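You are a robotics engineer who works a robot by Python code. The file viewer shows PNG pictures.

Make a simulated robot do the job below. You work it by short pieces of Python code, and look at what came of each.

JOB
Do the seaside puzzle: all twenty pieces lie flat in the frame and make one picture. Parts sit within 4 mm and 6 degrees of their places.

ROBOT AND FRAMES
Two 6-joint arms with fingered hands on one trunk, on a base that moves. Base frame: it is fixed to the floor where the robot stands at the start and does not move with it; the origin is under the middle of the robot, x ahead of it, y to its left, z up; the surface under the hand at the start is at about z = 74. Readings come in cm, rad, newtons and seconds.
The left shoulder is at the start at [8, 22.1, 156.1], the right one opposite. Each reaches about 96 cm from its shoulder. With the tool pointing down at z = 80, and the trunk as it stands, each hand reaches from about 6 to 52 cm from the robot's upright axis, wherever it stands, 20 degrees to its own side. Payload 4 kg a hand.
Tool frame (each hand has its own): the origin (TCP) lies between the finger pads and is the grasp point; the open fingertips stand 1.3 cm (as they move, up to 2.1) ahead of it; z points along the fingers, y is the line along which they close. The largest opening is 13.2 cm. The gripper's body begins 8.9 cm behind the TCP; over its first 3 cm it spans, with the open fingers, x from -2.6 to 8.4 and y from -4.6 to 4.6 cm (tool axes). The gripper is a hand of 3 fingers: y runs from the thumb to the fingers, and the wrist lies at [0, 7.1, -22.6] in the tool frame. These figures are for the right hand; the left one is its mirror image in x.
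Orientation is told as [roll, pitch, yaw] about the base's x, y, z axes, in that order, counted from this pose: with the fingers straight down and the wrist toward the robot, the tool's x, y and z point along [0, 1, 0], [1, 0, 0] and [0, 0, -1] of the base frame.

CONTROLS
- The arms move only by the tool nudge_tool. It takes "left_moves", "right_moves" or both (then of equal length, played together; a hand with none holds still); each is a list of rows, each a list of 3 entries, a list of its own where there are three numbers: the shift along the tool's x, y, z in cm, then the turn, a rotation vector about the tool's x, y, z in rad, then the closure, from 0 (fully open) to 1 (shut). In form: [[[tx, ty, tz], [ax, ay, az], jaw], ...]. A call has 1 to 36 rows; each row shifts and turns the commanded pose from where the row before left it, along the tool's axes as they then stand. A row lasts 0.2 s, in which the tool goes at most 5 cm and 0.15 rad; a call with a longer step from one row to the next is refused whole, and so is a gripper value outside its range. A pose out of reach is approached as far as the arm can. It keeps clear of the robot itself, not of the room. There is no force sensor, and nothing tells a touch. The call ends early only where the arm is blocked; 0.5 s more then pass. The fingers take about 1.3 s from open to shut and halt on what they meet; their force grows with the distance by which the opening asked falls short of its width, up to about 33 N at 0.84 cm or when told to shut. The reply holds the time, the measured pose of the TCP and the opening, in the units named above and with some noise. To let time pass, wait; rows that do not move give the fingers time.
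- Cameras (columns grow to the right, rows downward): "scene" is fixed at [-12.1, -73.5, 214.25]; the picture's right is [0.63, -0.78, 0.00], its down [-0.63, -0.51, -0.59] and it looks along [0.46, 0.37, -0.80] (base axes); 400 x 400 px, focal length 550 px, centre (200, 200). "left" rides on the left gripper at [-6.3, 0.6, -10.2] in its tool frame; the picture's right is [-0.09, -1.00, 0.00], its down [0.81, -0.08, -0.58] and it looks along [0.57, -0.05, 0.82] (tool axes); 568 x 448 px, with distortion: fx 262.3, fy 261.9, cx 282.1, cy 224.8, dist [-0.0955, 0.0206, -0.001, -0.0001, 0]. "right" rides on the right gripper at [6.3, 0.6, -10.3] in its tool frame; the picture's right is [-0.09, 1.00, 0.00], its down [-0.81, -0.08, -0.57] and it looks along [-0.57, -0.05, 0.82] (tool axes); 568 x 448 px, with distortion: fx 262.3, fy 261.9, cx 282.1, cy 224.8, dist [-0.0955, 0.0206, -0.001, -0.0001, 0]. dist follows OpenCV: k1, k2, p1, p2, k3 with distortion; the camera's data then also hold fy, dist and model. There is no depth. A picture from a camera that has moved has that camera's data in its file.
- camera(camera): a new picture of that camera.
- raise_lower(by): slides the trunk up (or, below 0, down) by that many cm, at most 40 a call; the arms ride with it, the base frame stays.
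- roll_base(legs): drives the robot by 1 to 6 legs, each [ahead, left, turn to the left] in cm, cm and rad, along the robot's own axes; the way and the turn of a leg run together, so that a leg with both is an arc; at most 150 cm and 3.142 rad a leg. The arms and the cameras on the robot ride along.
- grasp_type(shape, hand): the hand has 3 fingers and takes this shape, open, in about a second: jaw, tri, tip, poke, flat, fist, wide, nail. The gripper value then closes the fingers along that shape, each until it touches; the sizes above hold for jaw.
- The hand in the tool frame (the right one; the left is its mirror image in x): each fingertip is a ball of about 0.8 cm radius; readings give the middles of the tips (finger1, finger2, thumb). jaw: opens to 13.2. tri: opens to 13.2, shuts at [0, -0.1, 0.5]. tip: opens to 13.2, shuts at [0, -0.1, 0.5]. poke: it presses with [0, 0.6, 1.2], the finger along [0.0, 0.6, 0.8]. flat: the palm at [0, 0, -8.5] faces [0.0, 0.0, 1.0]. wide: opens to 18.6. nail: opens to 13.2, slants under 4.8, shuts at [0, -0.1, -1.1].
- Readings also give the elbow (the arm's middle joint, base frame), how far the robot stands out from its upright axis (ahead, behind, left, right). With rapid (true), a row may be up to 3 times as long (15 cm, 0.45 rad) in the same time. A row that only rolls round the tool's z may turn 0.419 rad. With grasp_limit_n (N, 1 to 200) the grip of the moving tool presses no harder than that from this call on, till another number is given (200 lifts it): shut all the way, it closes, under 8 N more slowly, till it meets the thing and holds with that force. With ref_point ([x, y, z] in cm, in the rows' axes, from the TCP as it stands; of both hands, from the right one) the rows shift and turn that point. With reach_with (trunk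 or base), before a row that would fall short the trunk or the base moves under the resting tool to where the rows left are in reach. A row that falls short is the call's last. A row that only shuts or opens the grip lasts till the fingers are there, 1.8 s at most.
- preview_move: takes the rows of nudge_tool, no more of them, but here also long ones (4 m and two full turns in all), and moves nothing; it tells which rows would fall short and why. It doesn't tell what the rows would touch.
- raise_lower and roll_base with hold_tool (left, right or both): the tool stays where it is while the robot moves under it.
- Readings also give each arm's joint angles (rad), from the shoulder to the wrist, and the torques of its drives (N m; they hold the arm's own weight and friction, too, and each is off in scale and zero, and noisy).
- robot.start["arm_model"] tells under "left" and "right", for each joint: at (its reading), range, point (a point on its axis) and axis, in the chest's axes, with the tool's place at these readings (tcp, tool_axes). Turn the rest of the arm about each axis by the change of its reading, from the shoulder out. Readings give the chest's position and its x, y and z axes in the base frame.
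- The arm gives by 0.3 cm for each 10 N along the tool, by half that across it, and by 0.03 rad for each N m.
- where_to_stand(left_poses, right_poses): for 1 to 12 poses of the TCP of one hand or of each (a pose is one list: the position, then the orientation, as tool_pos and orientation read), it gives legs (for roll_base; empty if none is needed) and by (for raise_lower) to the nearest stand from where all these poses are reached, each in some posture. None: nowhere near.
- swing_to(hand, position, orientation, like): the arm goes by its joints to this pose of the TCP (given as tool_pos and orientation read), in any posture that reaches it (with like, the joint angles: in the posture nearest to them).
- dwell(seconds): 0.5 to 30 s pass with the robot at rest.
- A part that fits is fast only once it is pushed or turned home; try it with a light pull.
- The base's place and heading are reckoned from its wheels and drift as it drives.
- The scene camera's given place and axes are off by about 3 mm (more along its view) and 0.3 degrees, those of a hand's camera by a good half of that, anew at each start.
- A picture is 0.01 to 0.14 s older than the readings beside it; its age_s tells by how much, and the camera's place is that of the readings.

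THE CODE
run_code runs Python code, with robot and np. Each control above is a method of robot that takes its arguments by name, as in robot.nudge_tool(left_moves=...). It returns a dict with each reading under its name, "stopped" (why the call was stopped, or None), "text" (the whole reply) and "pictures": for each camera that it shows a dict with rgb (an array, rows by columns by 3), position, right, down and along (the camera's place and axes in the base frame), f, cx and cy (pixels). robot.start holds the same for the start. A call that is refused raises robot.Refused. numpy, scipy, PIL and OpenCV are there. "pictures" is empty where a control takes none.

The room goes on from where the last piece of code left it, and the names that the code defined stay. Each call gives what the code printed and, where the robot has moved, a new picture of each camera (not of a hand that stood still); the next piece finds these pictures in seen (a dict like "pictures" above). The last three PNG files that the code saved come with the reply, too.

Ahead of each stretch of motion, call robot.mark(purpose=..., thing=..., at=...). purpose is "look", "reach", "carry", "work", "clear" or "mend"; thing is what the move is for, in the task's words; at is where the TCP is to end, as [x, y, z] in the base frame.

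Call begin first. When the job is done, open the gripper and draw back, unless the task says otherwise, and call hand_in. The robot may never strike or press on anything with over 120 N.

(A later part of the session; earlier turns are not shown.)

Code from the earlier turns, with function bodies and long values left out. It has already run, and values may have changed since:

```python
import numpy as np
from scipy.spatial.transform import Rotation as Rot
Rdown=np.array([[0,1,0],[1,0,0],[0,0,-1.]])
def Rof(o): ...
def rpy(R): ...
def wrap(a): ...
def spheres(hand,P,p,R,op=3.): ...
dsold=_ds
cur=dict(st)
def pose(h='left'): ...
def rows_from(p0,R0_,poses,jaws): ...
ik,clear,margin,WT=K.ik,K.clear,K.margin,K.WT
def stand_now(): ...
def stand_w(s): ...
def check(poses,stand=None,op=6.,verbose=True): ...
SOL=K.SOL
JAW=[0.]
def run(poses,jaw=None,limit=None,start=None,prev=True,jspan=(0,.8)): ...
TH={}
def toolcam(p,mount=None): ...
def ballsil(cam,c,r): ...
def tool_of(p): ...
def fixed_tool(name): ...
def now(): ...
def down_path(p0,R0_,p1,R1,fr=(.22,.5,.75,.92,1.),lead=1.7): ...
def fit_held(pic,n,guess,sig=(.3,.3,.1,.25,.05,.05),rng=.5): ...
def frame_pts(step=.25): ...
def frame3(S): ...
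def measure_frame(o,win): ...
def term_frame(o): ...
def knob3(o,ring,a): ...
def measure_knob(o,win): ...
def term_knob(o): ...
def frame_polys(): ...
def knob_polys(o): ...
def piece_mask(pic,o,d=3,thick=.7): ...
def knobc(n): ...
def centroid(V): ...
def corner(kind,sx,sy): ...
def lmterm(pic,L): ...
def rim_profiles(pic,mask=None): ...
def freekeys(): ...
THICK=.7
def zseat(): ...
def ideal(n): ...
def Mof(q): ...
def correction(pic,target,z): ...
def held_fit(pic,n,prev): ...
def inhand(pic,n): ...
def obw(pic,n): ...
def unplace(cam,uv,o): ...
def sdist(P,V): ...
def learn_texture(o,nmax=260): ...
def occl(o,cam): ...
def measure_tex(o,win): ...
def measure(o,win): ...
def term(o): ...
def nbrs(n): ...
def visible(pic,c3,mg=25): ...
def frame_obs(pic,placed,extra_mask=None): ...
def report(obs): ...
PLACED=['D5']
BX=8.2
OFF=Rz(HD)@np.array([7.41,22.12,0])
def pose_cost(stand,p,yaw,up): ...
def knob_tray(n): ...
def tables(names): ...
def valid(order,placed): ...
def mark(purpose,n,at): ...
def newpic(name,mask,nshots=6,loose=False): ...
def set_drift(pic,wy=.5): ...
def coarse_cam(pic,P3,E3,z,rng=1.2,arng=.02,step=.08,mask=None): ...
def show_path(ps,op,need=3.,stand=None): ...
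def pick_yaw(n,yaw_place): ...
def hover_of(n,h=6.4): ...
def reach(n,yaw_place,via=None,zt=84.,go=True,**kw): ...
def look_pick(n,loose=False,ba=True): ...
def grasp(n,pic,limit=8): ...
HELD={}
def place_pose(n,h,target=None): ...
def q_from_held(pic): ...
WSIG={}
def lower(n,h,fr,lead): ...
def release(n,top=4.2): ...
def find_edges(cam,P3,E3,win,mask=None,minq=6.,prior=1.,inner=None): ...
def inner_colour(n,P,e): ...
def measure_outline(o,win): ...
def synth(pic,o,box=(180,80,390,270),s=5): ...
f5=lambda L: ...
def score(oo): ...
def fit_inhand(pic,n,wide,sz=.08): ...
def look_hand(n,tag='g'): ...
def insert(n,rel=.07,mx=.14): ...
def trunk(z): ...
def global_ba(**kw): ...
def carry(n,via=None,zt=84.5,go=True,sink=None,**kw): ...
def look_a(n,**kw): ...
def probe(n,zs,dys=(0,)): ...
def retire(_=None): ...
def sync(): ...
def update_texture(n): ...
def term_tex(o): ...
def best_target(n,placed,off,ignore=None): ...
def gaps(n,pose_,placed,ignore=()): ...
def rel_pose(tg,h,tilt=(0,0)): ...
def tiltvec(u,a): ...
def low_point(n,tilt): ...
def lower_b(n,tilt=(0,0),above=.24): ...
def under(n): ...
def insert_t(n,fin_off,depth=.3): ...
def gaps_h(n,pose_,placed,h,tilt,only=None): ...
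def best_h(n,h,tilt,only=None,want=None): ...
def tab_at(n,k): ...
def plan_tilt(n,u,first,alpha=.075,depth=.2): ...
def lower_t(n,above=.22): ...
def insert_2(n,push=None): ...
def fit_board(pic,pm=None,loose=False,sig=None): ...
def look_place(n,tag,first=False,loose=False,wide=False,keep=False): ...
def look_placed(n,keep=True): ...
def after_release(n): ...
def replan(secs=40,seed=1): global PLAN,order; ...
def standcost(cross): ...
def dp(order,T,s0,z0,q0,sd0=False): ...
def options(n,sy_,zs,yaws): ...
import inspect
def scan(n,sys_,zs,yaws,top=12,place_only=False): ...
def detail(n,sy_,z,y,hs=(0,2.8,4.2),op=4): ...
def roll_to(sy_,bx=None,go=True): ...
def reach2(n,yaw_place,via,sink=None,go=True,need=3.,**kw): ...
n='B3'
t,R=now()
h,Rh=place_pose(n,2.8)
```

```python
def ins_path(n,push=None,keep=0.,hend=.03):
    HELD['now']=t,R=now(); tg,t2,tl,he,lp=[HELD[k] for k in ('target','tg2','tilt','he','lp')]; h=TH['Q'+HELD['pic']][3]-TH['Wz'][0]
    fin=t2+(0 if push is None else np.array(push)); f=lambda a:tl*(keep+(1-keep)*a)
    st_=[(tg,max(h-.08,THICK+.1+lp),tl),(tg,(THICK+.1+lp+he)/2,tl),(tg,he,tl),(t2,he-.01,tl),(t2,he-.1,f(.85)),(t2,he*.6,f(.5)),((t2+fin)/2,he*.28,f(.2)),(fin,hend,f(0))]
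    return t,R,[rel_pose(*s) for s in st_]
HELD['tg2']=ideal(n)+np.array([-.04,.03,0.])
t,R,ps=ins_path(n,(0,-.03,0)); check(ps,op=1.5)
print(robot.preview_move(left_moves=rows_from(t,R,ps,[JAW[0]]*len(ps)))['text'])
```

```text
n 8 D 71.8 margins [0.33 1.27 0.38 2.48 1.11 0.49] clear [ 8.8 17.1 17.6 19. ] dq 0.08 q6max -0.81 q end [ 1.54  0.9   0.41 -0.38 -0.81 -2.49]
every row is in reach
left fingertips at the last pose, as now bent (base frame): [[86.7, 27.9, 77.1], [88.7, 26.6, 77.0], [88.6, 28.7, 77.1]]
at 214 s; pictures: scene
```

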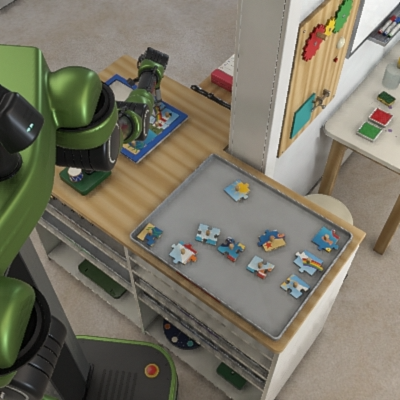

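```python
def insert_3(n,push=None,keep=0.,hend=.03,need=2.):
    t,R,ps=ins_path(n,push,keep,hend); c=check(ps,op=1.5); assert c['cl'][0]>need
    print('  torques before',cur['left_joint torques'][1],cur['left_joint torques'][3]); run(ps,start=(t,R))
    print('  torques',cur['left_joint torques'][1],cur['left_joint torques'][3])
    for b in PLACED: WSIG['W'+b]=[.08,.08,.01] if b in nbrs(n) else [.05,.05,.006]
insert_3(n,(0,-.03,0),keep=.2,hend=.06); pic=look_place(n,'s',wide=True)
```

```text
n 8 D 71.5 margins [0.33 1.3  0.44 2.48 1.11 0.49] clear [ 8.8 17.1 17.6 19. ] dq 0.06 q6max -0.83 q end [ 1.54  0.87  0.47 -0.38 -0.83 -2.5 ]
  torques before 19.82 8.3
t 216.3 at [88.29 28.1  77.48] err [0.03 0.09 0.02] [-0.002  0.001 -0.004] open 0.24 chest z 133.21
  torques 20.99 7.74
  held fits [(200, 0.01), (200, 0.01), (200, 0.01), (200, 0.01), (199, 0.01), (198, 0.01)]
  moved  B2 [-0.057 -0.035 -0.008] A1 [-0.098 -0.161 -0.002] D3 [-0.101 -0.077 -0.009]
B3 n158 0.23; B3/t n73 0.10; B3/k n52 0.25; frame n187 0.12; A1/t n26 0.10; D3 n53 0.13; D3/t n162 0.08; D3/k n52 0.19; 
sB3 coarse [-0.08   0.08   0.005  9.065] C [ 0.104  0.188  0.018 -0.    -0.003  0.002] sd [0.013 0.019 0.012 0.001] inhand [ 0.156  0.389  1.688  0.071 -0.076  2.138]
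  off target [ 0.055 -0.054 -0.002] height 0.06 tilt [ 0.008 -0.01 ] target-ideal [-0.142  0.024  0.002] gaps now [0.216, 0.027, 0.07, None] at target [0.266, 0.083, 0.114, None]
at 216 s; pictures: scene, left, o2.png
```

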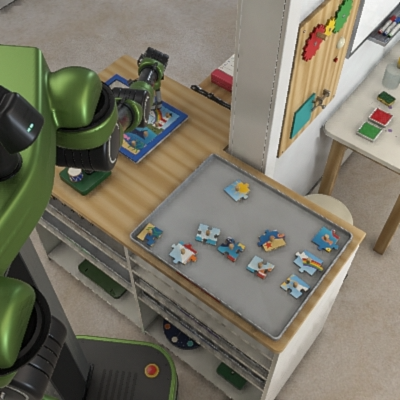

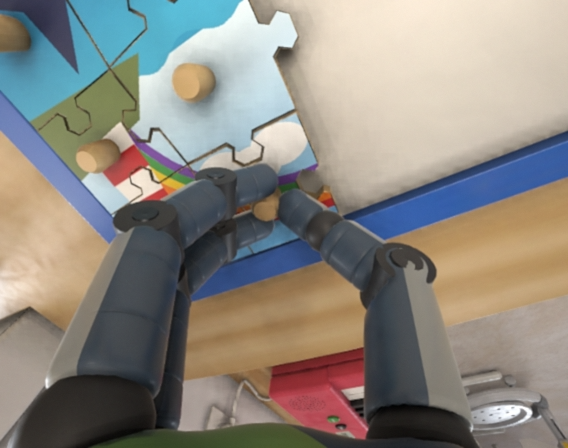

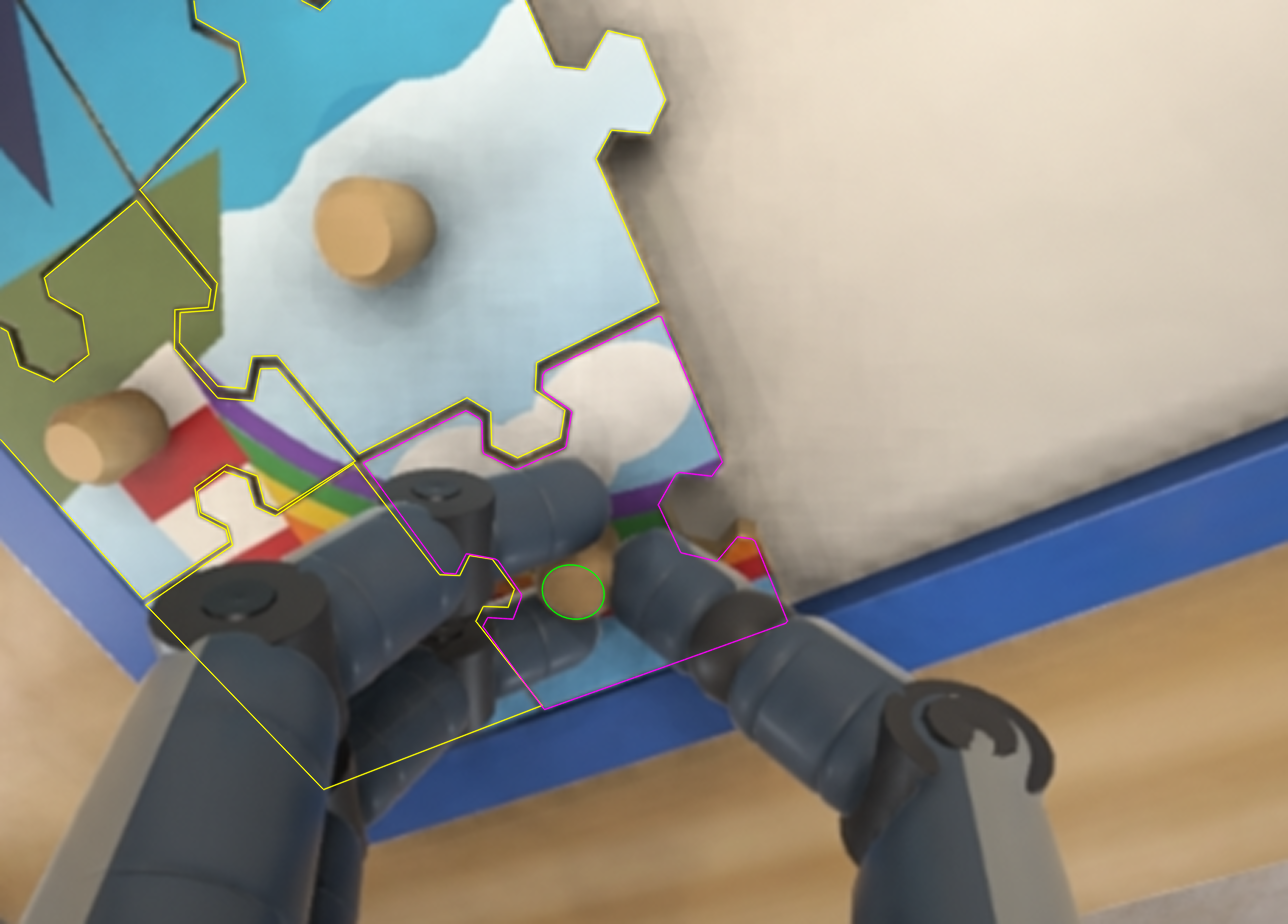

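```python
release(n); after_release(n)
replan(30)
```

```text
moved  A1 [ 0.053  0.014 -0.027] D3 [0.052 0.031 0.014] B3 [0.099 0.124 0.003]
frame n238 0.12; A1/t n126 0.09; D3 n61 0.15; D3/t n171 0.07; D3/k n56 0.22; B3 n74 0.15; B3/t n249 0.09; B3/k n46 0.27; 
rB3 C [ 0.19   0.252  0.137  0.003 -0.003  0.003] piece-ideal [0.012 0.094 0.003] height 0.05+-0.02 tilt [0.018 0.011] gaps [0.108, 0.067, 0.078, None]
release shift in tool [ 0.015 -0.157] 0.003
D5 -0.01 +0.02 +0.008  D4 -0.00 +0.01 +0.008  B2 -0.03 +0.00 +0.003  C1 -0.04 +0.03 +0.007  A1 -0.03 +0.03 -0.005  A4 -0.06 -0.00 +0.001  D3 -0.08 +0.05 +0.014  A3 -0.08 +0.04 +0.003  B1 -0.10 +0.07 +0.004  B3 +0.01 +0.09 +0.003
shoulder y -8.4 194.87261367551753 194.87261367551753
B4 (3, 1) (-10, 135, 120, -179, 0) (30, 155, 120, 120, 1)
D1 (3, 0) (30, 155, 135, 50, 0) (30, 155, 135, 135, 1)
C3 (2, 1) (0, 155, -135, 44, 0) (45, 155, -135, -135, 1)
C2 (1, 2) (-5, 155, -105, -81, 0) (-5, 135, -105, -105, 0)
B5 (0, 2) (-5, 135, -120, -120, 0) (-5, 130, -120, -120, 0)
A5 (2, 0) (-5, 130, -150, -153, 0) (35, 155, -150, -150, 1)
D2 (1, 1) (15, 155, 165, -13, 0) (40, 150, 165, 165, 1)
C4 (1, 0) (-5, 155, 105, 109, 0) (40, 145, 105, 105, 1)
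C5 (0, 1) (-15, 155, 105, 99, 0) (40, 140, 105, 105, 1)
A2 (0, 0) (-15, 155, 90, 168, 0) (40, 135, 90, 90, 1)
at 218 s; pictures: scene, left, o3.png
```

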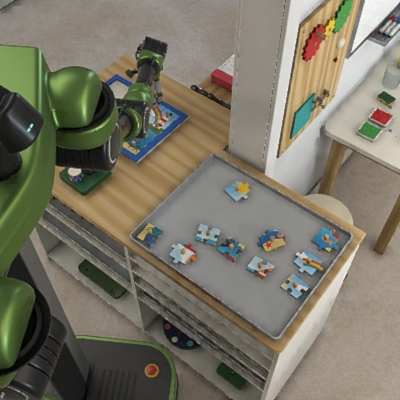

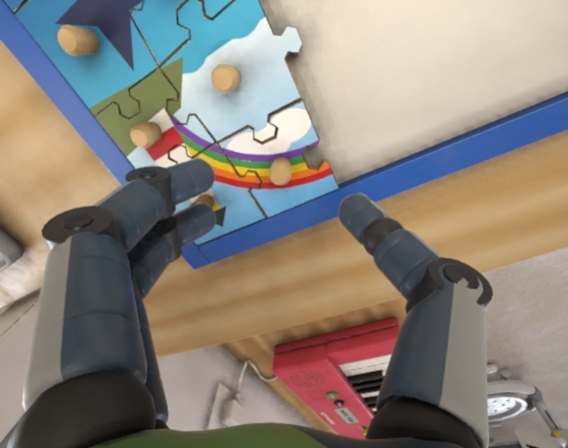

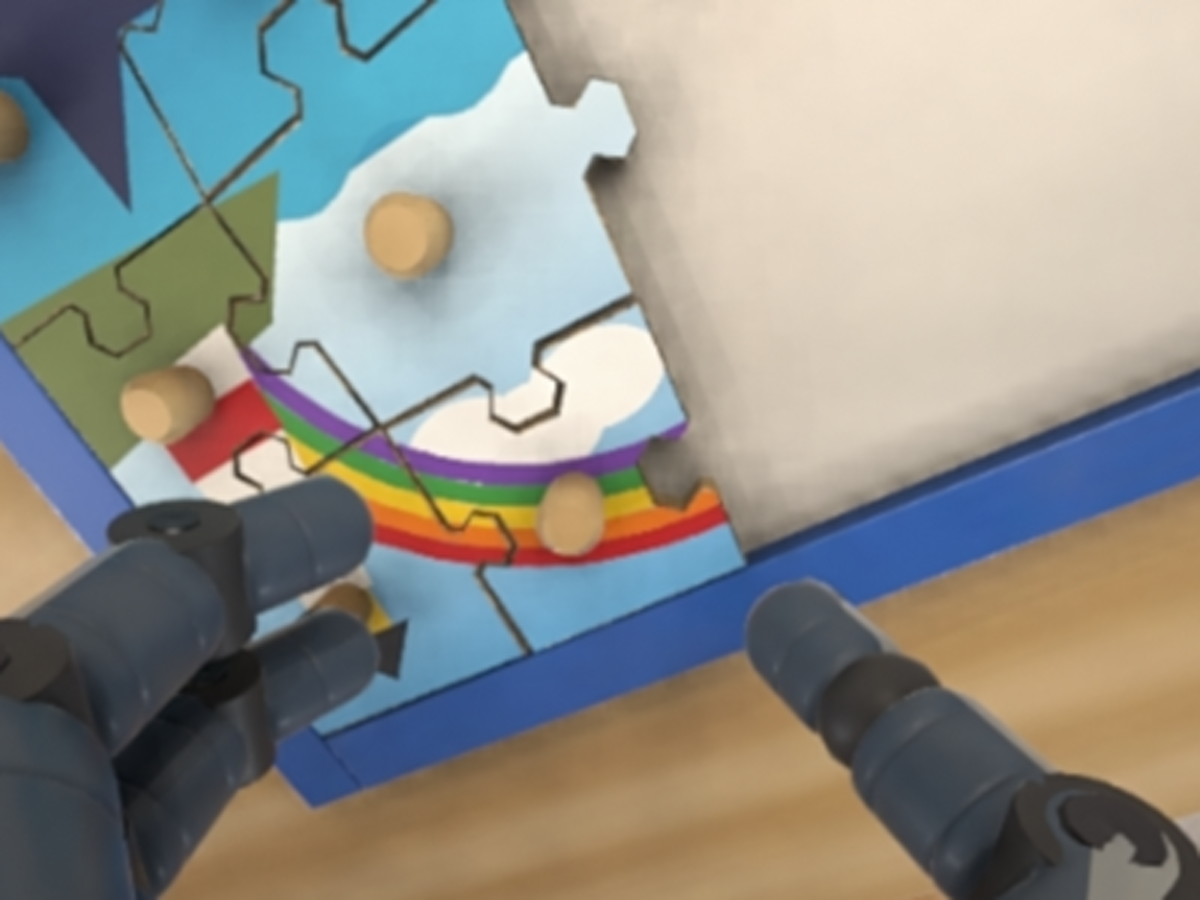

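```python
print(robot.start['chest position'],SOL); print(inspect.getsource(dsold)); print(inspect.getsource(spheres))
import re
print([l for l in robot.start['text'].split('\n') if 'trunk' in l.lower()][:5])
def stand_at(sy_,z):
    s=stand_w(stand_now()); return np.array([BX,sy_-OFF[1],s[2],z])
def clr(st_,p,yaw,op=3):
    R=Rof([0,0,yaw]); r=ik('left',st_,np.array(p,float),R)
    if r is None: return None
    return clear('left',st_,r[1],np.array(p,float),R,op),r
for sy_ in (30,40):
  for x in (68,76):
    print('sy',sy_,'x',x,'   y:',list(range(-5,50,5)))
    for z in (82,88,94,100,106):
        row=[clr(stand_at(sy_,155),(x,y,z),np.radians(130)) for y in range(-5,50,5)]
        print(z,' '.join('   - ' if r is None else '%5.1f'%r[0][0] for r in row),' q6',' '.join('  - ' if r is None else '%4.1f'%r[1][0][4] for r in row[::2]))
```

```text
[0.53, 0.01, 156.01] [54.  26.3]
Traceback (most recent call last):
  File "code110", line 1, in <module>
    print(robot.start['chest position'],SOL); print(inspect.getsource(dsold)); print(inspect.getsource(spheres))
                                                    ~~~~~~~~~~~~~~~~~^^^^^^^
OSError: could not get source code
at 218 s; pictures: none, as the robot has not moved
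```

```python
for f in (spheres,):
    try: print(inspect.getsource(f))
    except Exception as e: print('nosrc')
for z in (80,90,100,105,110,113,116): print(z,[round(float(dsold(np.array([[54+d,26.3,z]]))[0]),1) for d in (0,3,6,10)],[round(float(dsold(np.array([[54,26.3+d,z]]))[0]),1) for d in (-10,10)])
def stand_at(sy_,z):
    s=stand_w(stand_now()); return np.array([BX,sy_-OFF[1],s[2],z])
def clr(st_,p,yaw,op=3):
    R=Rof([0,0,yaw]); r=ik('left',st_,np.array(p,float),R)
    if r is None: return None
    return clear('left',st_,r[1],np.array(p,float),R,op),r
for sy_ in (30,40):
  for x in (68,76):
    print('sy',sy_,'x',x,'   y:',list(range(-5,50,5)))
    for z in (82,88,94,100,106):
        row=[clr(stand_at(sy_,155),(x,y,z),np.radians(130)) for y in range(-5,50,5)]
        print(z,' '.join('   - ' if r is None else '%5.1f'%r[0][0] for r in row),' q6',' '.join('  - ' if r is None else '%4.1f'%r[1][0][4] for r in row[::2]))
```

```text
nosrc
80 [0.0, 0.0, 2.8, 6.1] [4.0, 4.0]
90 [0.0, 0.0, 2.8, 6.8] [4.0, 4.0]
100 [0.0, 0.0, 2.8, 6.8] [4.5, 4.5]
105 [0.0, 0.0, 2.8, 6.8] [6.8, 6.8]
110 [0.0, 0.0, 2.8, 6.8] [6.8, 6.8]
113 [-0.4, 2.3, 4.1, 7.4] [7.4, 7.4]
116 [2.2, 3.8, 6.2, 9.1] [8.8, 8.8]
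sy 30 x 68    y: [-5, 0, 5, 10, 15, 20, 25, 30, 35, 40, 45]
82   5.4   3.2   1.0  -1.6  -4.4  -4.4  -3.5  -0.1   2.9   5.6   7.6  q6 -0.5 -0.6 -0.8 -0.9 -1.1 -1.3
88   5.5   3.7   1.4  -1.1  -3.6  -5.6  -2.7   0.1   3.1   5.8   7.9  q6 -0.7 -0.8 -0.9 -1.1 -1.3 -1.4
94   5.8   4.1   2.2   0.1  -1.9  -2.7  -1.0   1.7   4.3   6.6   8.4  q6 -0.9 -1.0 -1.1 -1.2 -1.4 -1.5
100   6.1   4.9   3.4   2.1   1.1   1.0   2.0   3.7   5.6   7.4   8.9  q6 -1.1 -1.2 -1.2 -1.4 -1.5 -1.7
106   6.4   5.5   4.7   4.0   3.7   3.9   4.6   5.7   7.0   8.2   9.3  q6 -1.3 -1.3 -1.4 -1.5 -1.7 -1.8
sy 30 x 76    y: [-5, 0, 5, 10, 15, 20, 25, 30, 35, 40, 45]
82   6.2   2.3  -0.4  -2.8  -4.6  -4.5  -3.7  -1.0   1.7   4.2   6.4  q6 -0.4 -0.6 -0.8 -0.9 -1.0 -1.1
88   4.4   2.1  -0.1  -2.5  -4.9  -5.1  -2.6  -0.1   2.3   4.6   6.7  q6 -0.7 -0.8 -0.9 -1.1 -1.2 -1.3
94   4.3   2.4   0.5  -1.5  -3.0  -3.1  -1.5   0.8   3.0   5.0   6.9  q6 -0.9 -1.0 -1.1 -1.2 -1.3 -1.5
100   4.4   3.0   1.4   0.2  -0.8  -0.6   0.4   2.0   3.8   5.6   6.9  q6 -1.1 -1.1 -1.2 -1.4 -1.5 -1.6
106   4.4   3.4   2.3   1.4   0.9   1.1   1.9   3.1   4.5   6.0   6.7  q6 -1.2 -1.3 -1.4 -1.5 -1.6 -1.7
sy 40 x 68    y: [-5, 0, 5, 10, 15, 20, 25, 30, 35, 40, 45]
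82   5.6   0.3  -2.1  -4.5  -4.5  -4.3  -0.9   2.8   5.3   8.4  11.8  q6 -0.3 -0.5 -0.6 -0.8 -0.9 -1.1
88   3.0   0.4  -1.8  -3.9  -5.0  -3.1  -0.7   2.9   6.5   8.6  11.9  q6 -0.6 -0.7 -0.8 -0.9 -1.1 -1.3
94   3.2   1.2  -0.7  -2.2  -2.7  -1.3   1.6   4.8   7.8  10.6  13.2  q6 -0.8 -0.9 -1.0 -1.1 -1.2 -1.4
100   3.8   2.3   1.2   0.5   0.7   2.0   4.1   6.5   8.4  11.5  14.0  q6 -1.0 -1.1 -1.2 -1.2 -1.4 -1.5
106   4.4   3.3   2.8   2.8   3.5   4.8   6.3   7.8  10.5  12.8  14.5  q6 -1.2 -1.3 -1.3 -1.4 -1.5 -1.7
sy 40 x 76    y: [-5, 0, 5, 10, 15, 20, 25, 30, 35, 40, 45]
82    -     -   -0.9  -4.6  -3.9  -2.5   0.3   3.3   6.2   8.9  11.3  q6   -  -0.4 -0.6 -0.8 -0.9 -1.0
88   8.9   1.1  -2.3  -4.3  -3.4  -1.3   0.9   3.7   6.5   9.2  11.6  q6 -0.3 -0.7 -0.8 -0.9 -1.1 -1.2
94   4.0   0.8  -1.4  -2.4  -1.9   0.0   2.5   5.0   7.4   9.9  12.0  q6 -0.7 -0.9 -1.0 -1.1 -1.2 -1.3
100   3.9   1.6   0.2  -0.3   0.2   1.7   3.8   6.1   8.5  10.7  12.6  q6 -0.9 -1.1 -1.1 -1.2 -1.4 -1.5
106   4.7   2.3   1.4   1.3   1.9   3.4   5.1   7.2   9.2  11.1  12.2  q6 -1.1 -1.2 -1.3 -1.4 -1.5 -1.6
at 218 s; pictures: none, as the robot has not moved
```

```python
for z in (190,210,230,250):
    try: r=robot.where_to_stand(left_poses=[[40,0,z,3.14,0,0]]); print(z,r['text'][:200])
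    except Exception as e: print(z,e)
def worst(sy_,zt,x,z,yaw=130,ys=range(-5,50,3),tilt=0):
    w=99;q6=0
    for y in ys:
        st_=stand_at(sy_,zt); p=np.array([x,y,z],float); d=p-np.array([31,sy_,0]); d[2]=0; d/=np.linalg.norm(d)
        R=Rot.from_rotvec(np.cross(d,[0,0,1.])*tilt).as_matrix()@Rof([0,0,np.radians(yaw)]); r=ik('left',st_,p,R)
        if r is None: return np.nan,np.nan
        w=min(w,clear('left',st_,r[1],p,R,3)[0]); q6=min(q6,r[0][4])
    return w,q6
for zt in (155,160):
  for sy_ in (30,42):
    print('trunk',zt,'sy',sy_)
    for z in (98,104,110,116):
        print(z,'  '.join('x%d %4.1f/%4.1f'%(x,*worst(sy_,zt,x,z)) for x in (62,65,68,72,80,88)))
```

```text
190 legs: []
by: 0.0
210 legs: []
by: 0.0
230 legs: []
by: 20.0
250 legs: None
by: None
trunk 155 sy 30
98 x62 -0.5/-1.8  x65  0.6/-1.7  x68 -0.1/-1.7  x72 -1.1/-1.6  x80 -1.8/-1.5  x88  0.1/-1.4
104 x62  0.2/-1.9  x65  3.2/-1.8  x68  2.9/-1.8  x72  1.5/-1.8  x80 -0.3/-1.6  x88  1.0/-1.5
110 x62  1.7/-2.0  x65  4.1/-2.0  x68  4.7/-1.9  x72  2.9/-1.9  x80  0.5/-1.8  x88  1.8/-1.6
116 x62  5.6/-2.1  x65  6.1/-2.1  x68  4.7/-2.1  x72  2.8/-2.0  x80  1.4/-1.9  x88  2.8/-1.8
trunk 155 sy 42
98 x62 -0.5/-1.6  x65  0.0/-1.5  x68 -0.6/-1.5  x72 -1.0/-1.5  x80  0.3/-1.4  x88  nan/ nan
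104 x62  0.2/-1.7  x65  2.9/-1.7  x68  2.0/-1.7  x72  1.3/-1.6  x80  1.6/-1.6  x88  nan/ nan
110 x62  1.7/-1.8  x65  4.1/-1.8  x68  3.5/-1.8  x72  2.6/-1.8  x80  2.5/-1.7  x88  5.6/-1.6
116 x62  5.6/-2.0  x65  4.7/-2.0  x68  3.9/-1.9  x72  3.1/-1.9  x80  3.8/-1.8  x88  6.3/-1.7
trunk 160 sy 30
98 x62 -0.5/-1.6  x65  1.8/-1.6  x68  1.5/-1.6  x72  1.3/-1.5  x80  1.7/-1.4  x88  nan/ nan
104 x62  0.2/-1.8  x65  3.2/-1.7  x68  5.2/-1.7  x72  4.2/-1.7  x80  3.4/-1.5  x88  5.1/-1.4
110 x62  1.7/-1.9  x65  4.1/-1.9  x68  6.9/-1.8  x72  6.3/-1.8  x80  4.6/-1.7  x88  6.2/-1.5
116 x62  5.6/-2.0  x65  8.0/-2.0  x68  8.4/-2.0  x72  6.9/-1.9  x80  5.3/-1.8  x88  6.8/-1.7
trunk 160 sy 42
98 x62 -0.5/-1.4  x65  1.7/-1.4  x68  1.5/-1.4  x72  1.7/-1.4  x80  nan/ nan  x88  nan/ nan
104 x62  0.2/-1.6  x65  3.2/-1.6  x68  4.7/-1.5  x72  4.4/-1.5  x80  5.3/-1.4  x88  nan/ nan
110 x62  1.7/-1.7  x65  4.1/-1.7  x68  6.8/-1.7  x72  6.2/-1.7  x80  6.4/-1.6  x88  nan/ nan
116 x62  5.6/-1.9  x65  8.0/-1.8  x68  7.6/-1.8  x72  7.0/-1.8  x80  7.4/-1.7  x88 10.2/-1.6
at 218 s; pictures: scene
```

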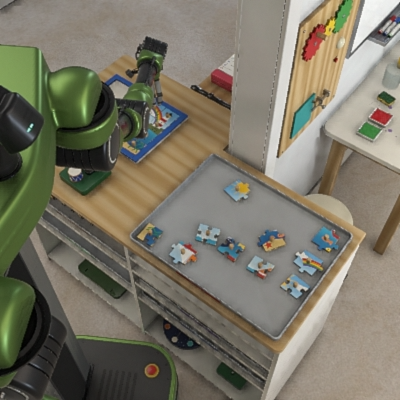

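```python
s=stand_now(); print(s)
for z in (225,232,236,240,244,248):
    r=robot.where_to_stand(left_poses=[[30,-5,z,3.14,0,0]]); print(z,r['text'][:200].replace('\n',' '))
t,R=pose()
for dz in (120,140,150,160):
    Rt=Rot.from_euler('xyz',[3.14,0,0]).as_matrix()@Rdown
    rows=rows_from(t,R,[(np.array([32,-6,t[2]+dz]),Rt)],[JAW[0]])
    try: print(dz,robot.preview_move(left_moves=rows)['text'][:600])
    except Exception as e: print(e)
```

```text
[  8.35       -13.98        -1.00972725 133.21      ]
225 legs: [] by: 20.0
232 legs: [[-7.5, -7.5, 0.0], [0.0, 0.0, -0.262]] by: 20.0
236 legs: None by: None
240 legs: None by: None
244 legs: None by: None
248 legs: None by: None
120 left hand would fall short: row 1 (row 1: joint 5 at its end (1 is at the shoulder); short by 111.8 cm and 2.496 rad; another posture of the arm reaches the last pose; with reach_with the robot looks for a place from which the rows are in reach)
left fingertips at the last pose, as now bent (base frame): [[35.8, -4.9, 202.1], [35.9, -7.3, 202.1], [28.3, -6.1, 202.0]]
140 left hand would fall short: row 1 (row 1: joint 5 at its end (1 is at the shoulder); short by 128.5 cm and 2.531 rad; the last pose is in reach with the trunk moved by 15.0 cm; with reach_with the robot looks for a place from which the rows are in reach)
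left fingertips at the last pose, as now bent (base frame): [[35.8, -4.9, 222.1], [35.9, -7.3, 222.1], [28.3, -6.1, 222.0]]
150 left hand would fall short: row 1 (row 1: joint 5 at its end (1 is at the shoulder); short by 137.0 cm and 2.548 rad; the last pose is in reach with the trunk moved by 25.0 cm; with reach_with the robot looks for a place from which the rows are in reach)
left fingertips at the last pose, as now bent (base frame): [[35.8, -4.9, 232.1], [35.9, -7.3, 232.1], [28.3, -6.1, 232.0]]
-153.4106 is not a number from -150 to 150
at 218 s; pictures: scene
```

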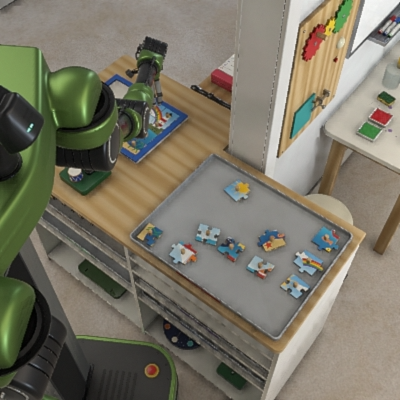

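```python
for z in np.arange(229,246,1.5):
    rows=rows_from(t,R,[(np.array([32,-6,150.]),Rof([0,-1.5,0])),(np.array([32,-6,z]),Rt)],[JAW[0]]*2)
    tx=robot.preview_move(left_moves=rows)['text']; m=re.search(r'trunk moved by [-\d.]+',tx)
    r=ik('left',[s[0],s[1],s[2],156.],np.array([32,-6,z]),Rt)
    print(z,m.group(0) if m else tx[tx.find('rad')+4:][:150],'D at 156',None if r is None else round(r[1]['D'],1))
```

```text
Traceback (most recent call last):
  File "code114", line 3, in <module>
    tx=robot.preview_move(left_moves=rows)['text']; m=re.search(r'trunk moved by [-\d.]+',tx)
                                                      ^^
NameError: name 're' is not defined. Did you forget to import 're'?
at 218 s; pictures: scene
```

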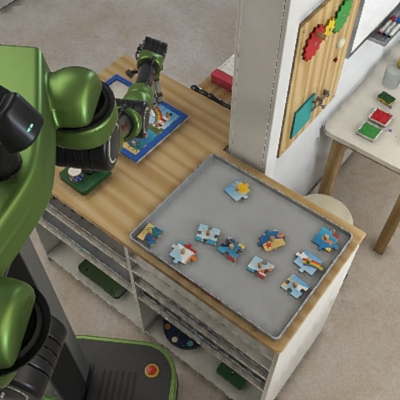

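```python
import re
for z in np.arange(229,246,1.5):
    rows=rows_from(t,R,[(np.array([32,-6,150.]),Rof([0,-1.5,0])),(np.array([32,-6,z]),Rt)],[JAW[0]]*2)
    tx=robot.preview_move(left_moves=rows)['text']; m=re.search(r'trunk moved by [-\d.]+',tx)
    r=ik('left',[s[0],s[1],s[2],156.],np.array([32,-6,z]),Rt)
    print(z,m.group(0) if m else tx[tx.find('rad')+4:][:150],'D at 156',None if r is None else round(r[1]['D'],1))
```

```text
229.0 trunk moved by 25.0 D at 156 51.1
230.5 trunk moved by 25.0 D at 156 52.6
232.0 trunk moved by 25.0 D at 156 54.1
233.5  no clear posture reaches the last pose from here; with reach_with the robot looks for a place from which the rows are in reach)
left fingertips at th D at 156 55.5
235.0  no clear posture reaches the last pose from here; with reach_with the robot looks for a place from which the rows are in reach)
left fingertips at th D at 156 57.0
236.5  no clear posture reaches the last pose from here; with reach_with the robot looks for a place from which the rows are in reach)
left fingertips at th D at 156 58.5
238.0  no clear posture reaches the last pose from here; with reach_with the robot looks for a place from which the rows are in reach)
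left fingertips at th D at 156 60.0
239.5  no clear posture reaches the last pose from here; with reach_with the robot looks for a place from which the rows are in reach)
left fingertips at th D at 156 61.5
241.0  no clear posture reaches the last pose from here; with reach_with the robot looks for a place from which the rows are in reach)
left fingertips at th D at 156 63.0
242.5  no clear posture reaches the last pose from here; with reach_with the robot looks for a place from which the rows are in reach)
left fingertips at th D at 156 64.5
244.0  no clear posture reaches the last pose from here; with reach_with the robot looks for a place from which the rows are in reach)
left fingertips at th D at 156 65.9
245.5  no clear posture reaches the last pose from here; with reach_with the robot looks for a place from which the rows are in reach)
left fingertips at th D at 156 67.4
at 218 s; pictures: scene
```

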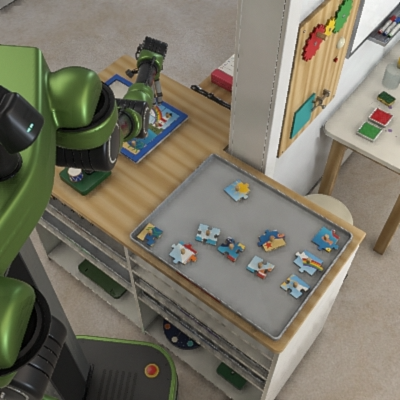

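```python
S=np.array([31.,-8.4,0]); hd=np.array([np.cos(-1.0),np.sin(-1.0),0])
Rh_=Rot.from_rotvec(np.cross(hd,[0,0,1.])*1.57).as_matrix()@Rof([0,0,-1.0]); print(Rh_[:,2])
for z in range(165,215,4):
    p=S+hd*82+[0,0,z]; need=None
    for zt in np.arange(125,200,1.):
        r=ik('left',[s[0],s[1],s[2],zt],p,Rh_)
        if r is not None and margin(r[0]).min()>0.03 and r[1]['D']<72: need=zt; break
    rows=rows_from(t,R,[(p,Rh_)],[JAW[0]]) if z<230 else None
    try: tx=robot.preview_move(left_moves=rows)['text']
    except Exception as e: tx=str(e)
    m=re.search(r'trunk moved by [-\d.]+',tx); w=robot.where_to_stand(left_poses=[list(map(float,p))+list(map(float,rpy(Rh_)))])['text'].replace('\n',' ')
    print(z,'need',need,'|',m.group(0) if m else tx[max(0,tx.find('rad;')):][:70].replace('\n',' '),'|',w[:80])
```

```text
[ 0.54030213 -0.84147072 -0.00079633]
165 need 132.0 | rad; another posture of the arm reaches the last pose; with reach_with | legs: [[0.0, 0.0, -0.262]] by: 20.0
169 need 136.0 | trunk moved by 15.0 | legs: [[7.5, -7.5, 0.0]] by: 20.0
173 need 140.0 | trunk moved by 20.0 | legs: [[7.5, -7.5, 0.0]] by: 20.0
177 need 144.0 | trunk moved by 20.0 | legs: [[7.5, -7.5, 0.0]] by: 20.0
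181 need 148.0 | trunk moved by 25.0 | legs: [[7.5, -7.5, 0.0]] by: 20.0
185 need 152.0 | trunk moved by 20.0 | legs: [[0.0, 0.0, -0.524]] by: 20.0
189 need 156.0 | trunk moved by 25.0 | legs: [[0.0, 0.0, -0.524]] by: 20.0
193 need 160.0 | rad; no clear posture reaches the last pose from here; with reach_with | legs: [[7.5, -7.5, 0.0], [0.0, 0.0, -0.262]] by: 20.0
197 need 164.0 | rad; no clear posture reaches the last pose from here; with reach_with | legs: [[82.5, -15.0, 0.0], [0.0, 0.0, 0.524]] by: 20.0
201 need 168.0 | rad; no clear posture reaches the last pose from here; with reach_with | legs: [[82.5, -15.0, 0.0], [0.0, 0.0, 0.524]] by: 20.0
205 need 172.0 | rad; no clear posture reaches the last pose from here; with reach_with | legs: None by: None
209 need 176.0 | rad; no clear posture reaches the last pose from here; with reach_with | legs: None by: None
213 need 180.0 | rad; no clear posture reaches the last pose from here; with reach_with | legs: None by: None
at 218 s; pictures: scene
```

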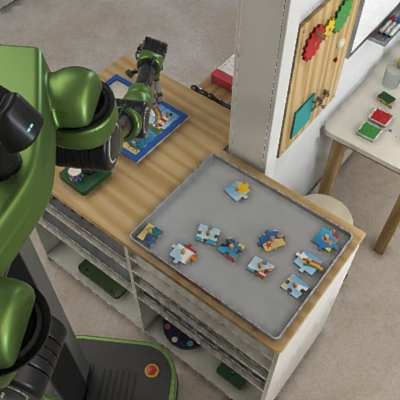

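```python
def rigid_clear(zt,x,dy,z,yaw,tilt=0.,op=1.5):
    st_=stand_at(0,zt); p=np.array([x,dy,z],float); d=p-np.array([31,0,0]); d[2]=0; d/=np.linalg.norm(d)
    R=Rot.from_rotvec(np.cross(d,[0,0,1.])*tilt).as_matrix()@Rof([0,0,np.radians(yaw)]); r=ik('left',st_,p,R)
    if r is None: return np.nan,np.nan,np.nan
    C,rr=spheres('left',r[1],p,R,op); C=C.copy(); C[:,1]=26.3
    return (dsold(C)-rr).min(),margin(r[0]).min(),r[1]['D']
for yaw in (130,-140):
  for dy in (-30,-20,-10,0,10):
    print('yaw',yaw,'dy',dy)
    for z in (94,100,106,112):
        print('  ',z,'  '.join('x%d %4.1f/%4.2f'%(x,*rigid_clear(156,x,dy,z,yaw)[:2]) for x in (62,65,68,72,78,84)))
```

```text
yaw 130 dy -30
   94 x62 -2.2/0.02  x65 -2.4/0.08  x68 -2.5/0.14  x72 -2.2/0.21  x78 -1.2/0.32  x84  1.7/0.42
   100 x62 -0.3/-0.00  x65  1.5/0.05  x68  0.8/0.11  x72  0.3/0.17  x78  0.3/0.26  x84  1.8/0.34
   106 x62  0.7/-0.02  x65  3.5/0.03  x68  3.3/0.08  x72  2.3/0.14  x78  1.6/0.21  x84  2.8/0.29
   112 x62  3.5/-0.03  x65  5.6/0.01  x68  4.5/0.05  x72  3.3/0.10  x78  2.5/0.18  x84  3.8/0.25
yaw 130 dy -20
   94 x62 -2.2/0.31  x65 -2.3/0.36  x68 -2.4/0.40  x72 -2.7/0.45  x78 -2.4/0.52  x84 -0.6/0.60
   100 x62 -0.3/0.26  x65  1.8/0.30  x68  1.1/0.34  x72  0.3/0.38  x78 -0.3/0.45  x84  0.3/0.51
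   106 x62  0.7/0.21  x65  3.5/0.25  x68  3.9/0.28  x72  2.5/0.32  x78  1.1/0.38  x84  1.2/0.44
   112 x62  3.5/0.16  x65  5.6/0.20  x68  5.3/0.23  x72  3.6/0.27  x78  1.8/0.33  x84  2.4/0.38
yaw 130 dy -10
   94 x62 -2.2/0.66  x65 -2.2/0.68  x68 -2.5/0.69  x72 -2.5/0.71  x78 -2.6/0.74  x84 -1.4/0.79
   100 x62 -0.3/0.49  x65  2.2/0.56  x68  1.4/0.61  x72  0.4/0.62  x78 -0.5/0.65  x84 -0.3/0.69
   106 x62  0.7/0.34  x65  3.5/0.41  x68  4.3/0.48  x72  2.9/0.54  x78  1.2/0.57  x84  0.6/0.61
   112 x62  3.5/0.21  x65  5.6/0.28  x68  5.9/0.36  x72  4.0/0.41  x78  1.8/0.44  x84  2.0/0.49
yaw 130 dy 0
   94 x62 -2.2/0.66  x65 -2.2/0.68  x68 -2.5/0.70  x72 -2.6/0.71  x78 -2.6/0.74  x84 -1.3/0.75
   100 x62 -0.3/0.49  x65  2.2/0.56  x68  1.3/0.58  x72  0.4/0.59  x78 -0.5/0.62  x84 -0.2/0.68
   106 x62  0.7/0.34  x65  3.5/0.41  x68  4.3/0.43  x72  2.8/0.44  x78  1.2/0.48  x84  0.6/0.54
   112 x62  3.5/0.21  x65  5.6/0.27  x68  5.9/0.28  x72  4.0/0.30  x78  1.8/0.34  x84  2.0/0.40
yaw 130 dy 10
   94 x62 -2.2/0.34  x65 -2.3/0.38  x68 -2.4/0.42  x72 -2.7/0.46  x78 -2.3/0.51  x84 -0.5/0.55
   100 x62 -0.3/0.34  x65  1.8/0.38  x68  1.1/0.42  x72  0.3/0.45  x78 -0.3/0.51  x84  0.3/0.55
   106 x62  0.7/0.23  x65  3.5/0.26  x68  3.8/0.28  x72  2.4/0.32  x78  1.2/0.38  x84  1.2/0.45
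   112 x62  3.5/0.09  x65  5.6/0.12  x68  5.2/0.14  x72  3.5/0.18  x78  1.8/0.25  x84  2.5/0.33
yaw -140 dy -30
   94 x62 -2.8/0.38  x65 -2.0/0.42  x68 -1.8/0.47  x72 -1.2/0.53  x78  1.0/0.65  x84  6.5/0.54
   100 x62 -2.0/0.24  x65  0.3/0.29  x68  1.3/0.33  x72  1.1/0.40  x78  2.0/0.50  x84  5.1/0.63
   106 x62  0.3/0.12  x65  3.1/0.16  x68  3.6/0.21  x72  3.0/0.27  x78  3.0/0.37  x84  5.6/0.48
   112 x62  3.4/-0.00  x65  5.4/0.04  x68  4.7/0.09  x72  3.8/0.15  x78  4.3/0.25  x84  6.6/0.36
yaw -140 dy -20
   94 x62 -2.8/0.46  x65 -2.2/0.50  x68 -2.4/0.54  x72 -2.4/0.59  x78 -1.5/0.67  x84  1.1/0.78
   100 x62 -2.0/0.33  x65  0.3/0.37  x68  1.0/0.40  x72  0.4/0.45  x78  0.2/0.53  x84  1.4/0.62
   106 x62  0.3/0.19  x65  3.1/0.23  x68  3.6/0.27  x72  2.5/0.32  x78  1.6/0.40  x84  2.4/0.49
   112 x62  3.4/0.06  x65  5.4/0.10  x68  4.8/0.14  x72  3.5/0.19  x78  2.4/0.27  x84  3.6/0.36
yaw -140 dy -10
   94 x62 -2.8/0.62  x65 -2.2/0.65  x68 -2.5/0.67  x72 -2.6/0.70  x78 -2.4/0.75  x84 -1.0/0.83
   100 x62 -2.0/0.48  x65  0.3/0.51  x68  1.3/0.53  x72  0.4/0.56  x78 -0.3/0.61  x84  0.1/0.68
   106 x62  0.3/0.34  x65  3.1/0.36  x68  4.2/0.38  x72  2.8/0.41  x78  1.4/0.47  x84  1.0/0.54
   112 x62  3.4/0.19  x65  5.4/0.21  x68  5.7/0.24  x72  3.9/0.27  x78  2.0/0.33  x84  2.3/0.41
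yaw -140 dy 0
   94 x62 -2.8/0.64  x65 -2.0/0.71  x68 -2.3/0.78  x72 -2.7/0.78  x78 -2.6/0.78  x84 -1.5/0.80
   100 x62 -2.0/0.47  x65  0.3/0.54  x68  1.7/0.61  x72  0.6/0.69  x78 -0.4/0.69  x84 -0.4/0.70
   106 x62  0.3/0.32  x65  3.1/0.39  x68  4.7/0.46  x72  3.1/0.53  x78  1.3/0.56  x84  0.6/0.62
   112 x62  3.4/0.19  x65  5.4/0.26  x68  6.4/0.34  x72  4.4/0.37  x78  2.1/0.42  x84  1.7/0.48
yaw -140 dy 10
   94 x62 -2.8/0.46  x65 -2.0/0.47  x68 -2.4/0.49  x72 -2.7/0.51  x78 -2.6/0.54  x84 -1.5/0.58
   100 x62 -2.0/0.39  x65  0.3/0.40  x68  1.7/0.42  x72  0.6/0.43  x78 -0.4/0.46  x84 -0.4/0.50
   106 x62  0.3/0.32  x65  3.1/0.34  x68  4.7/0.35  x72  3.1/0.37  x78  1.3/0.40  x84  0.6/0.43
   112 x62  3.4/0.19  x65  5.4/0.26  x68  6.4/0.29  x72  4.3/0.31  x78  2.1/0.34  x84  1.7/0.37
at 218 s; pictures: none, as the robot has not moved
```

```python
def table(n,sys_,zs,yaws,kind):
    dl=ideal(n)[2]-TH['P'+n][2]; print(n,kind,'dl %.0f'%np.degrees(wrap(dl)),' yaws',list(yaws))
    for z in zs:
        for sy_ in sys_:
            st_=stand_at(sy_,z)
            v=[pose_cost(st_,np.r_[ideal(n)[:2],77.7],np.radians(y),4.2)[0] if kind=='place' else pose_cost(st_,knob_tray(n)+[0,0,2],np.radians(y)-dl,4.6)[0] for y in yaws]
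            if np.isfinite(v).any(): print('z',z,'sy %3d'%sy_,' '.join('  - ' if not np.isfinite(a) else '%4.1f'%a for a in v))
Y=range(-180,180,15)
table('B4',[25,30,35,40,45,50],[156,150],Y,'place'); table('B4',[-8.4],[133,145,156],Y,'pick')
table('D1',[25,30,35,40,45],[156],Y,'place'); table('D1',[20,25,30,35,40],[156],Y,'pick')
```

```text
B4 place dl -61  yaws [-180, -165, -150, -135, -120, -105, -90, -75, -60, -45, -30, -15, 0, 15, 30, 45, 60, 75, 90, 105, 120, 135, 150, 165]
z 156 sy  30   -    -    -    -    -    -    -    -    -    -    -    -    -    -    -    -    -    -    -   0.7  0.1  0.2  0.8  2.0
z 156 sy  35  1.7  3.3   -    -    -    -    -    -    -    -    -    -    -    -    -    -    -    -   0.7  0.1  0.0  0.0  0.0  0.3
z 156 sy  40   -   1.5   -    -    -    -    -    -    -    -    -    -    -    -    -    -    -   0.8  0.3  0.0  0.0  0.0  0.1  0.6
z 156 sy  45  1.6  1.2  1.2  1.6  1.8  2.1  2.4   -    -    -    -    -    -    -    -    -    -   0.7  0.1  0.0  0.0  0.0  0.3  1.0
z 156 sy  50  0.8  1.1  1.2  0.9  0.5  0.6   -    -    -    -    -    -    -    -    -    -    -   0.7  0.1  0.0  0.0  0.1  0.6   - 
z 150 sy  30   -    -    -    -    -    -    -    -    -    -    -    -    -    -    -    -    -   1.7  0.6  0.0  0.0  0.2  1.1  2.0
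z 150 sy  35   -    -    -    -    -    -    -    -    -    -    -    -    -    -    -    -   0.4  0.0  0.0  0.0  0.0  0.0  0.0  0.3
z 150 sy  40   -   1.3   -    -    -    -    -    -    -    -    -    -    -    -    -    -   0.2  0.0  0.0  0.0  0.0  0.0  0.0  0.0
z 150 sy  45   -   0.9   -    -    -    -   2.0  1.2  0.6   -    -    -    -    -    -   0.5  0.0  0.0  0.0  0.0  0.0  0.0  0.0  1.0
z 150 sy  50  0.2  0.9  1.2   -    -   1.0  0.5  0.0   -    -    -    -    -    -    -   0.1  0.0  0.0  0.0  0.0  0.0  0.0  0.0   - 
B4 pick dl -61  yaws [-180, -165, -150, -135, -120, -105, -90, -75, -60, -45, -30, -15, 0, 15, 30, 45, 60, 75, 90, 105, 120, 135, 150, 165]
z 133 sy  -8   -    -    -    -    -    -    -    -    -    -    -    -   0.1  0.0  0.0  0.0  0.0   -    -   0.0  0.0  0.0  0.0  0.0
z 145 sy  -8  0.0  0.1   -    -    -    -    -    -    -    -   0.2  0.0  0.0  0.0  0.0  0.0  0.0   -    -   0.0  0.0  0.0  0.0  0.0
z 156 sy  -8   -    -    -    -    -    -    -    -    -    -    -    -    -    -    -   0.8  0.9   -    -   1.0  0.8   -    -    - 
D1 place dl 85  yaws [-180, -165, -150, -135, -120, -105, -90, -75, -60, -45, -30, -15, 0, 15, 30, 45, 60, 75, 90, 105, 120, 135, 150, 165]
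z 156 sy  25  1.9   -    -    -    -    -    -    -    -    -    -    -    -    -    -    -    -    -    -    -    -    -   0.7  0.8
z 156 sy  30  0.4  1.3  2.6   -    -    -    -    -    -    -    -    -    -    -    -    -    -    -    -    -    -   0.4  0.0  0.0
z 156 sy  35  0.6   -   0.6  0.2  1.0  1.8  2.3  2.5   -    -    -    -    -    -    -    -    -    -    -   0.8  0.3  0.0  0.0  0.1
z 156 sy  40  0.8   -   0.4  0.0  0.0  0.0  0.1  0.7   -    -    -    -    -    -    -    -    -    -   0.8  0.2  0.0  0.0  0.0  0.3
z 156 sy  45   -   0.6  0.2  0.0  0.0  0.0  0.2  0.8   -    -    -    -    -    -    -    -    -   0.9  0.4  0.0  0.0  0.0  0.1  0.5
D1 pick dl 85  yaws [-180, -165, -150, -135, -120, -105, -90, -75, -60, -45, -30, -15, 0, 15, 30, 45, 60, 75, 90, 105, 120, 135, 150, 165]
z 156 sy  20  0.1  0.7   -   0.6  0.1  0.0  0.0  0.0  0.0  0.0  0.0  0.1  0.5   -    -    -   0.4  0.0  0.0  0.0  0.0  0.0  0.0  0.0
z 156 sy  25  0.3  0.8   -   0.4  0.0  0.0  0.0  0.0  0.0  0.0  0.2  0.6  1.2   -    -   1.3  0.7  0.3  0.0  0.0  0.0  0.0  0.0  0.0
z 156 sy  30  0.4   -   0.8  0.3  0.0  0.0  0.0  0.2  0.7   -    -    -    -    -    -    -    -    -    -   0.6  0.0  0.0  0.0  0.0
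z 156 sy  35  0.6   -   0.8  0.3  0.1  0.6   -    -    -    -    -    -    -    -    -    -    -    -    -    -    -   0.7  0.2  0.2
at 218 s; pictures: none, as the robot has not moved
```

```python
Y=range(56,80,3)
table('B4',[33,36,39,42],[156,154,152,150],Y,'place'); table('B4',[-8.4],[133],Y,'pick')
detail('B4',38,156,70,hs=(0,4.2)); detail('B4',38,152,66,hs=(0,4.2)); detail('B4',36,150,66,hs=(0,4.2))
n='B4'; st_=stand_w(stand_now())
for y in (60,66,70):
    print(y,ik('left',st_,knob_tray(n)+[0,0,2],Rof([0,0,pick_yaw(n,np.radians(y))]))[0].round(2))
```

```text
B4 place dl -61  yaws [56, 59, 62, 65, 68, 71, 74, 77]
z 156 sy  39   -    -    -    -    -    -   0.9  0.8
z 156 sy  42   -    -    -    -    -   0.9  0.8  0.7
z 154 sy  33   -    -    -   0.9  0.8  0.7  0.6  0.5
z 154 sy  36  0.9  0.8  0.7  0.6  0.5  0.4  0.3  0.2
z 154 sy  39  0.7  0.6  0.5  0.4  0.3  0.2  0.1  0.0
z 154 sy  42  0.6  0.5  0.4  0.3  0.2  0.1  0.0  0.0
z 152 sy  33  0.8  0.5  0.3  0.1  0.0  0.0  0.0  0.0
z 152 sy  36  0.3  0.1  0.0  0.0  0.0  0.0  0.0  0.0
z 152 sy  39  0.0  0.0  0.0  0.0  0.0  0.0  0.0  0.0
z 152 sy  42  0.0  0.0  0.0  0.0  0.0  0.0  0.0  0.0
z 150 sy  33   -   1.0  0.8  0.5  0.3  0.1  0.0  0.0
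z 150 sy  36  0.5  0.4  0.3  0.2  0.1  0.0  0.0  0.0
z 150 sy  39  0.4  0.3  0.1  0.0  0.0  0.0  0.0  0.0
z 150 sy  42  0.2  0.1  0.0  0.0  0.0  0.0  0.0  0.0
B4 pick dl -61  yaws [56, 59, 62, 65, 68, 71, 74, 77]
z 133 sy  -8  0.0  0.0  0.0  0.0  0.2  0.9   -    - 
B4 38 156 70 h 0 D 70.5 mg [0.65 1.5  0.6  2.28 0.57 2.2 ] q [ 1.21  0.35  0.64  0.58 -1.44  0.8 ] cl [ 9.  37.5 17.3 10.9]
B4 38 156 70 h 4.2 D 67.2 mg [0.65 1.39 0.92 2.28 0.4  2.09] q [ 1.21  0.24  0.95  0.58 -1.61  0.91] cl [ 8.8 37.5 21.5  8.7]
B4 38 152 66 h 0 D 67.6 mg [0.66 1.41 0.89 2.31 0.38 2.15] q [ 1.21  0.26  0.92  0.55 -1.63  0.85] cl [ 7.9 37.1 17.3  9.1]
B4 38 152 66 h 4.2 D 64.5 mg [0.66 1.35 1.11 2.3  0.25 2.06] q [ 1.21  0.19  1.14  0.56 -1.76  0.94] cl [ 8.2 37.1 21.5  7.8]
B4 36 150 66 h 0 D 66.4 mg [0.61 1.39 0.98 2.33 0.3  2.15] q [ 1.25  0.24  1.01  0.54 -1.71  0.86] cl [ 6.5 37.1 17.3  8.8]
B4 36 150 66 h 4.2 D 63.3 mg [0.61 1.34 1.18 2.31 0.17 2.07] q [ 1.25  0.19  1.21  0.55 -1.84  0.93] cl [ 7.1 37.1 21.5  7.8]
60 [ 0.45  0.05  1.74  0.33 -1.17  2.63]
66 [ 0.43  0.04  1.74  0.25 -1.14  2.76]
70 [ 0.42  0.04  1.75  0.19 -1.12  2.84]
at 218 s; pictures: none, as the robot has not moved
```

```python
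t,R=now(); h=hover_of(n)
for via in ([[t[0]-1,t[1]-2,84.5],[74,2,85],[72,-28,84.5]],[[t[0]-1,t[1]-2,84.5],[76,-4,85]]):
    ps=reach2(n,np.radians(66),via,go=False)
```

```text
n 38 D 68.4 margins [0.35 0.97 0.44 2.05 0.13 0.21] clear [ 9.4  7.5 11.9 -1.4] dq 0.18 q6max -1.11 q end [ 0.43  0.06  1.85  0.24 -1.26  2.79]
tilt 0.84
n 2 D 52.0 margins [1.44 1.19 0.71 2.61 0.75 0.21] clear [27.6 18.2 11.4  4. ] dq 0.13 q6max -1.13 q end [ 0.43  0.04  1.74  0.25 -1.13  2.76]
n 38 D 68.4 margins [0.35 0.98 0.49 2.06 0.14 0.21] clear [ 9.4  6.1 11.8 -0.8] dq 0.18 q6max -1.11 q end [ 0.43  0.06  1.85  0.24 -1.26  2.79]
tilt 0.84
n 2 D 52.0 margins [1.44 1.19 0.71 2.61 0.75 0.21] clear [27.6 18.2 11.4  4. ] dq 0.13 q6max -1.13 q end [ 0.43  0.04  1.74  0.25 -1.13  2.76]
at 218 s; pictures: none, as the robot has not moved
```

```python
ps=reach2(n,np.radians(66),[[t[0]-1,t[1]-2,84.5],[74,2,85],[72,-28,84.5]]); pic=look_pick(n)
```

```text
n 38 D 68.4 margins [0.35 0.97 0.44 2.05 0.13 0.21] clear [ 9.4  7.5 11.9 -1.4] dq 0.18 q6max -1.11 q end [ 0.43  0.06  1.85  0.24 -1.26  2.79]
tilt 0.84
n 2 D 52.0 margins [1.44 1.19 0.71 2.61 0.75 0.21] clear [27.6 18.2 11.4  4. ] dq 0.13 q6max -1.13 q end [ 0.43  0.04  1.74  0.25 -1.13  2.76]
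t 227.8 at [ 68.62 -35.54  81.23] err [ 0.13  0.3  -0.31] [0.001 0.001 0.001] open 5.87 chest z 133.12
BA 10s size [5.805 6.214] g [0.132] z [75.142] mount [0.216 0.007 0.172 0.002 0.004 0.002] F [79.696 34.026 -0.006] Fz [75.737] Fdim [11.676 15.577  1.983  0.759] c [0.054] Wz [75.817] sd c [0.009] sd g [0.003]
hB4 coarse [ 0.08  0.16  0.   11.94] C [ 0.335  0.136  0.063  0.001  0.001 -0.   ] tex 225 K [-0. -0.]
A5 n258 0.10; B4 n261 0.13; B5 n113 0.12; C3 n117 0.27; C4 n197 0.20; C5 n224 0.13; B4/k n54 0.16; 
knob in tool [0.25 0.02 6.03]
at 228 s; pictures: scene, left, o1.png
```

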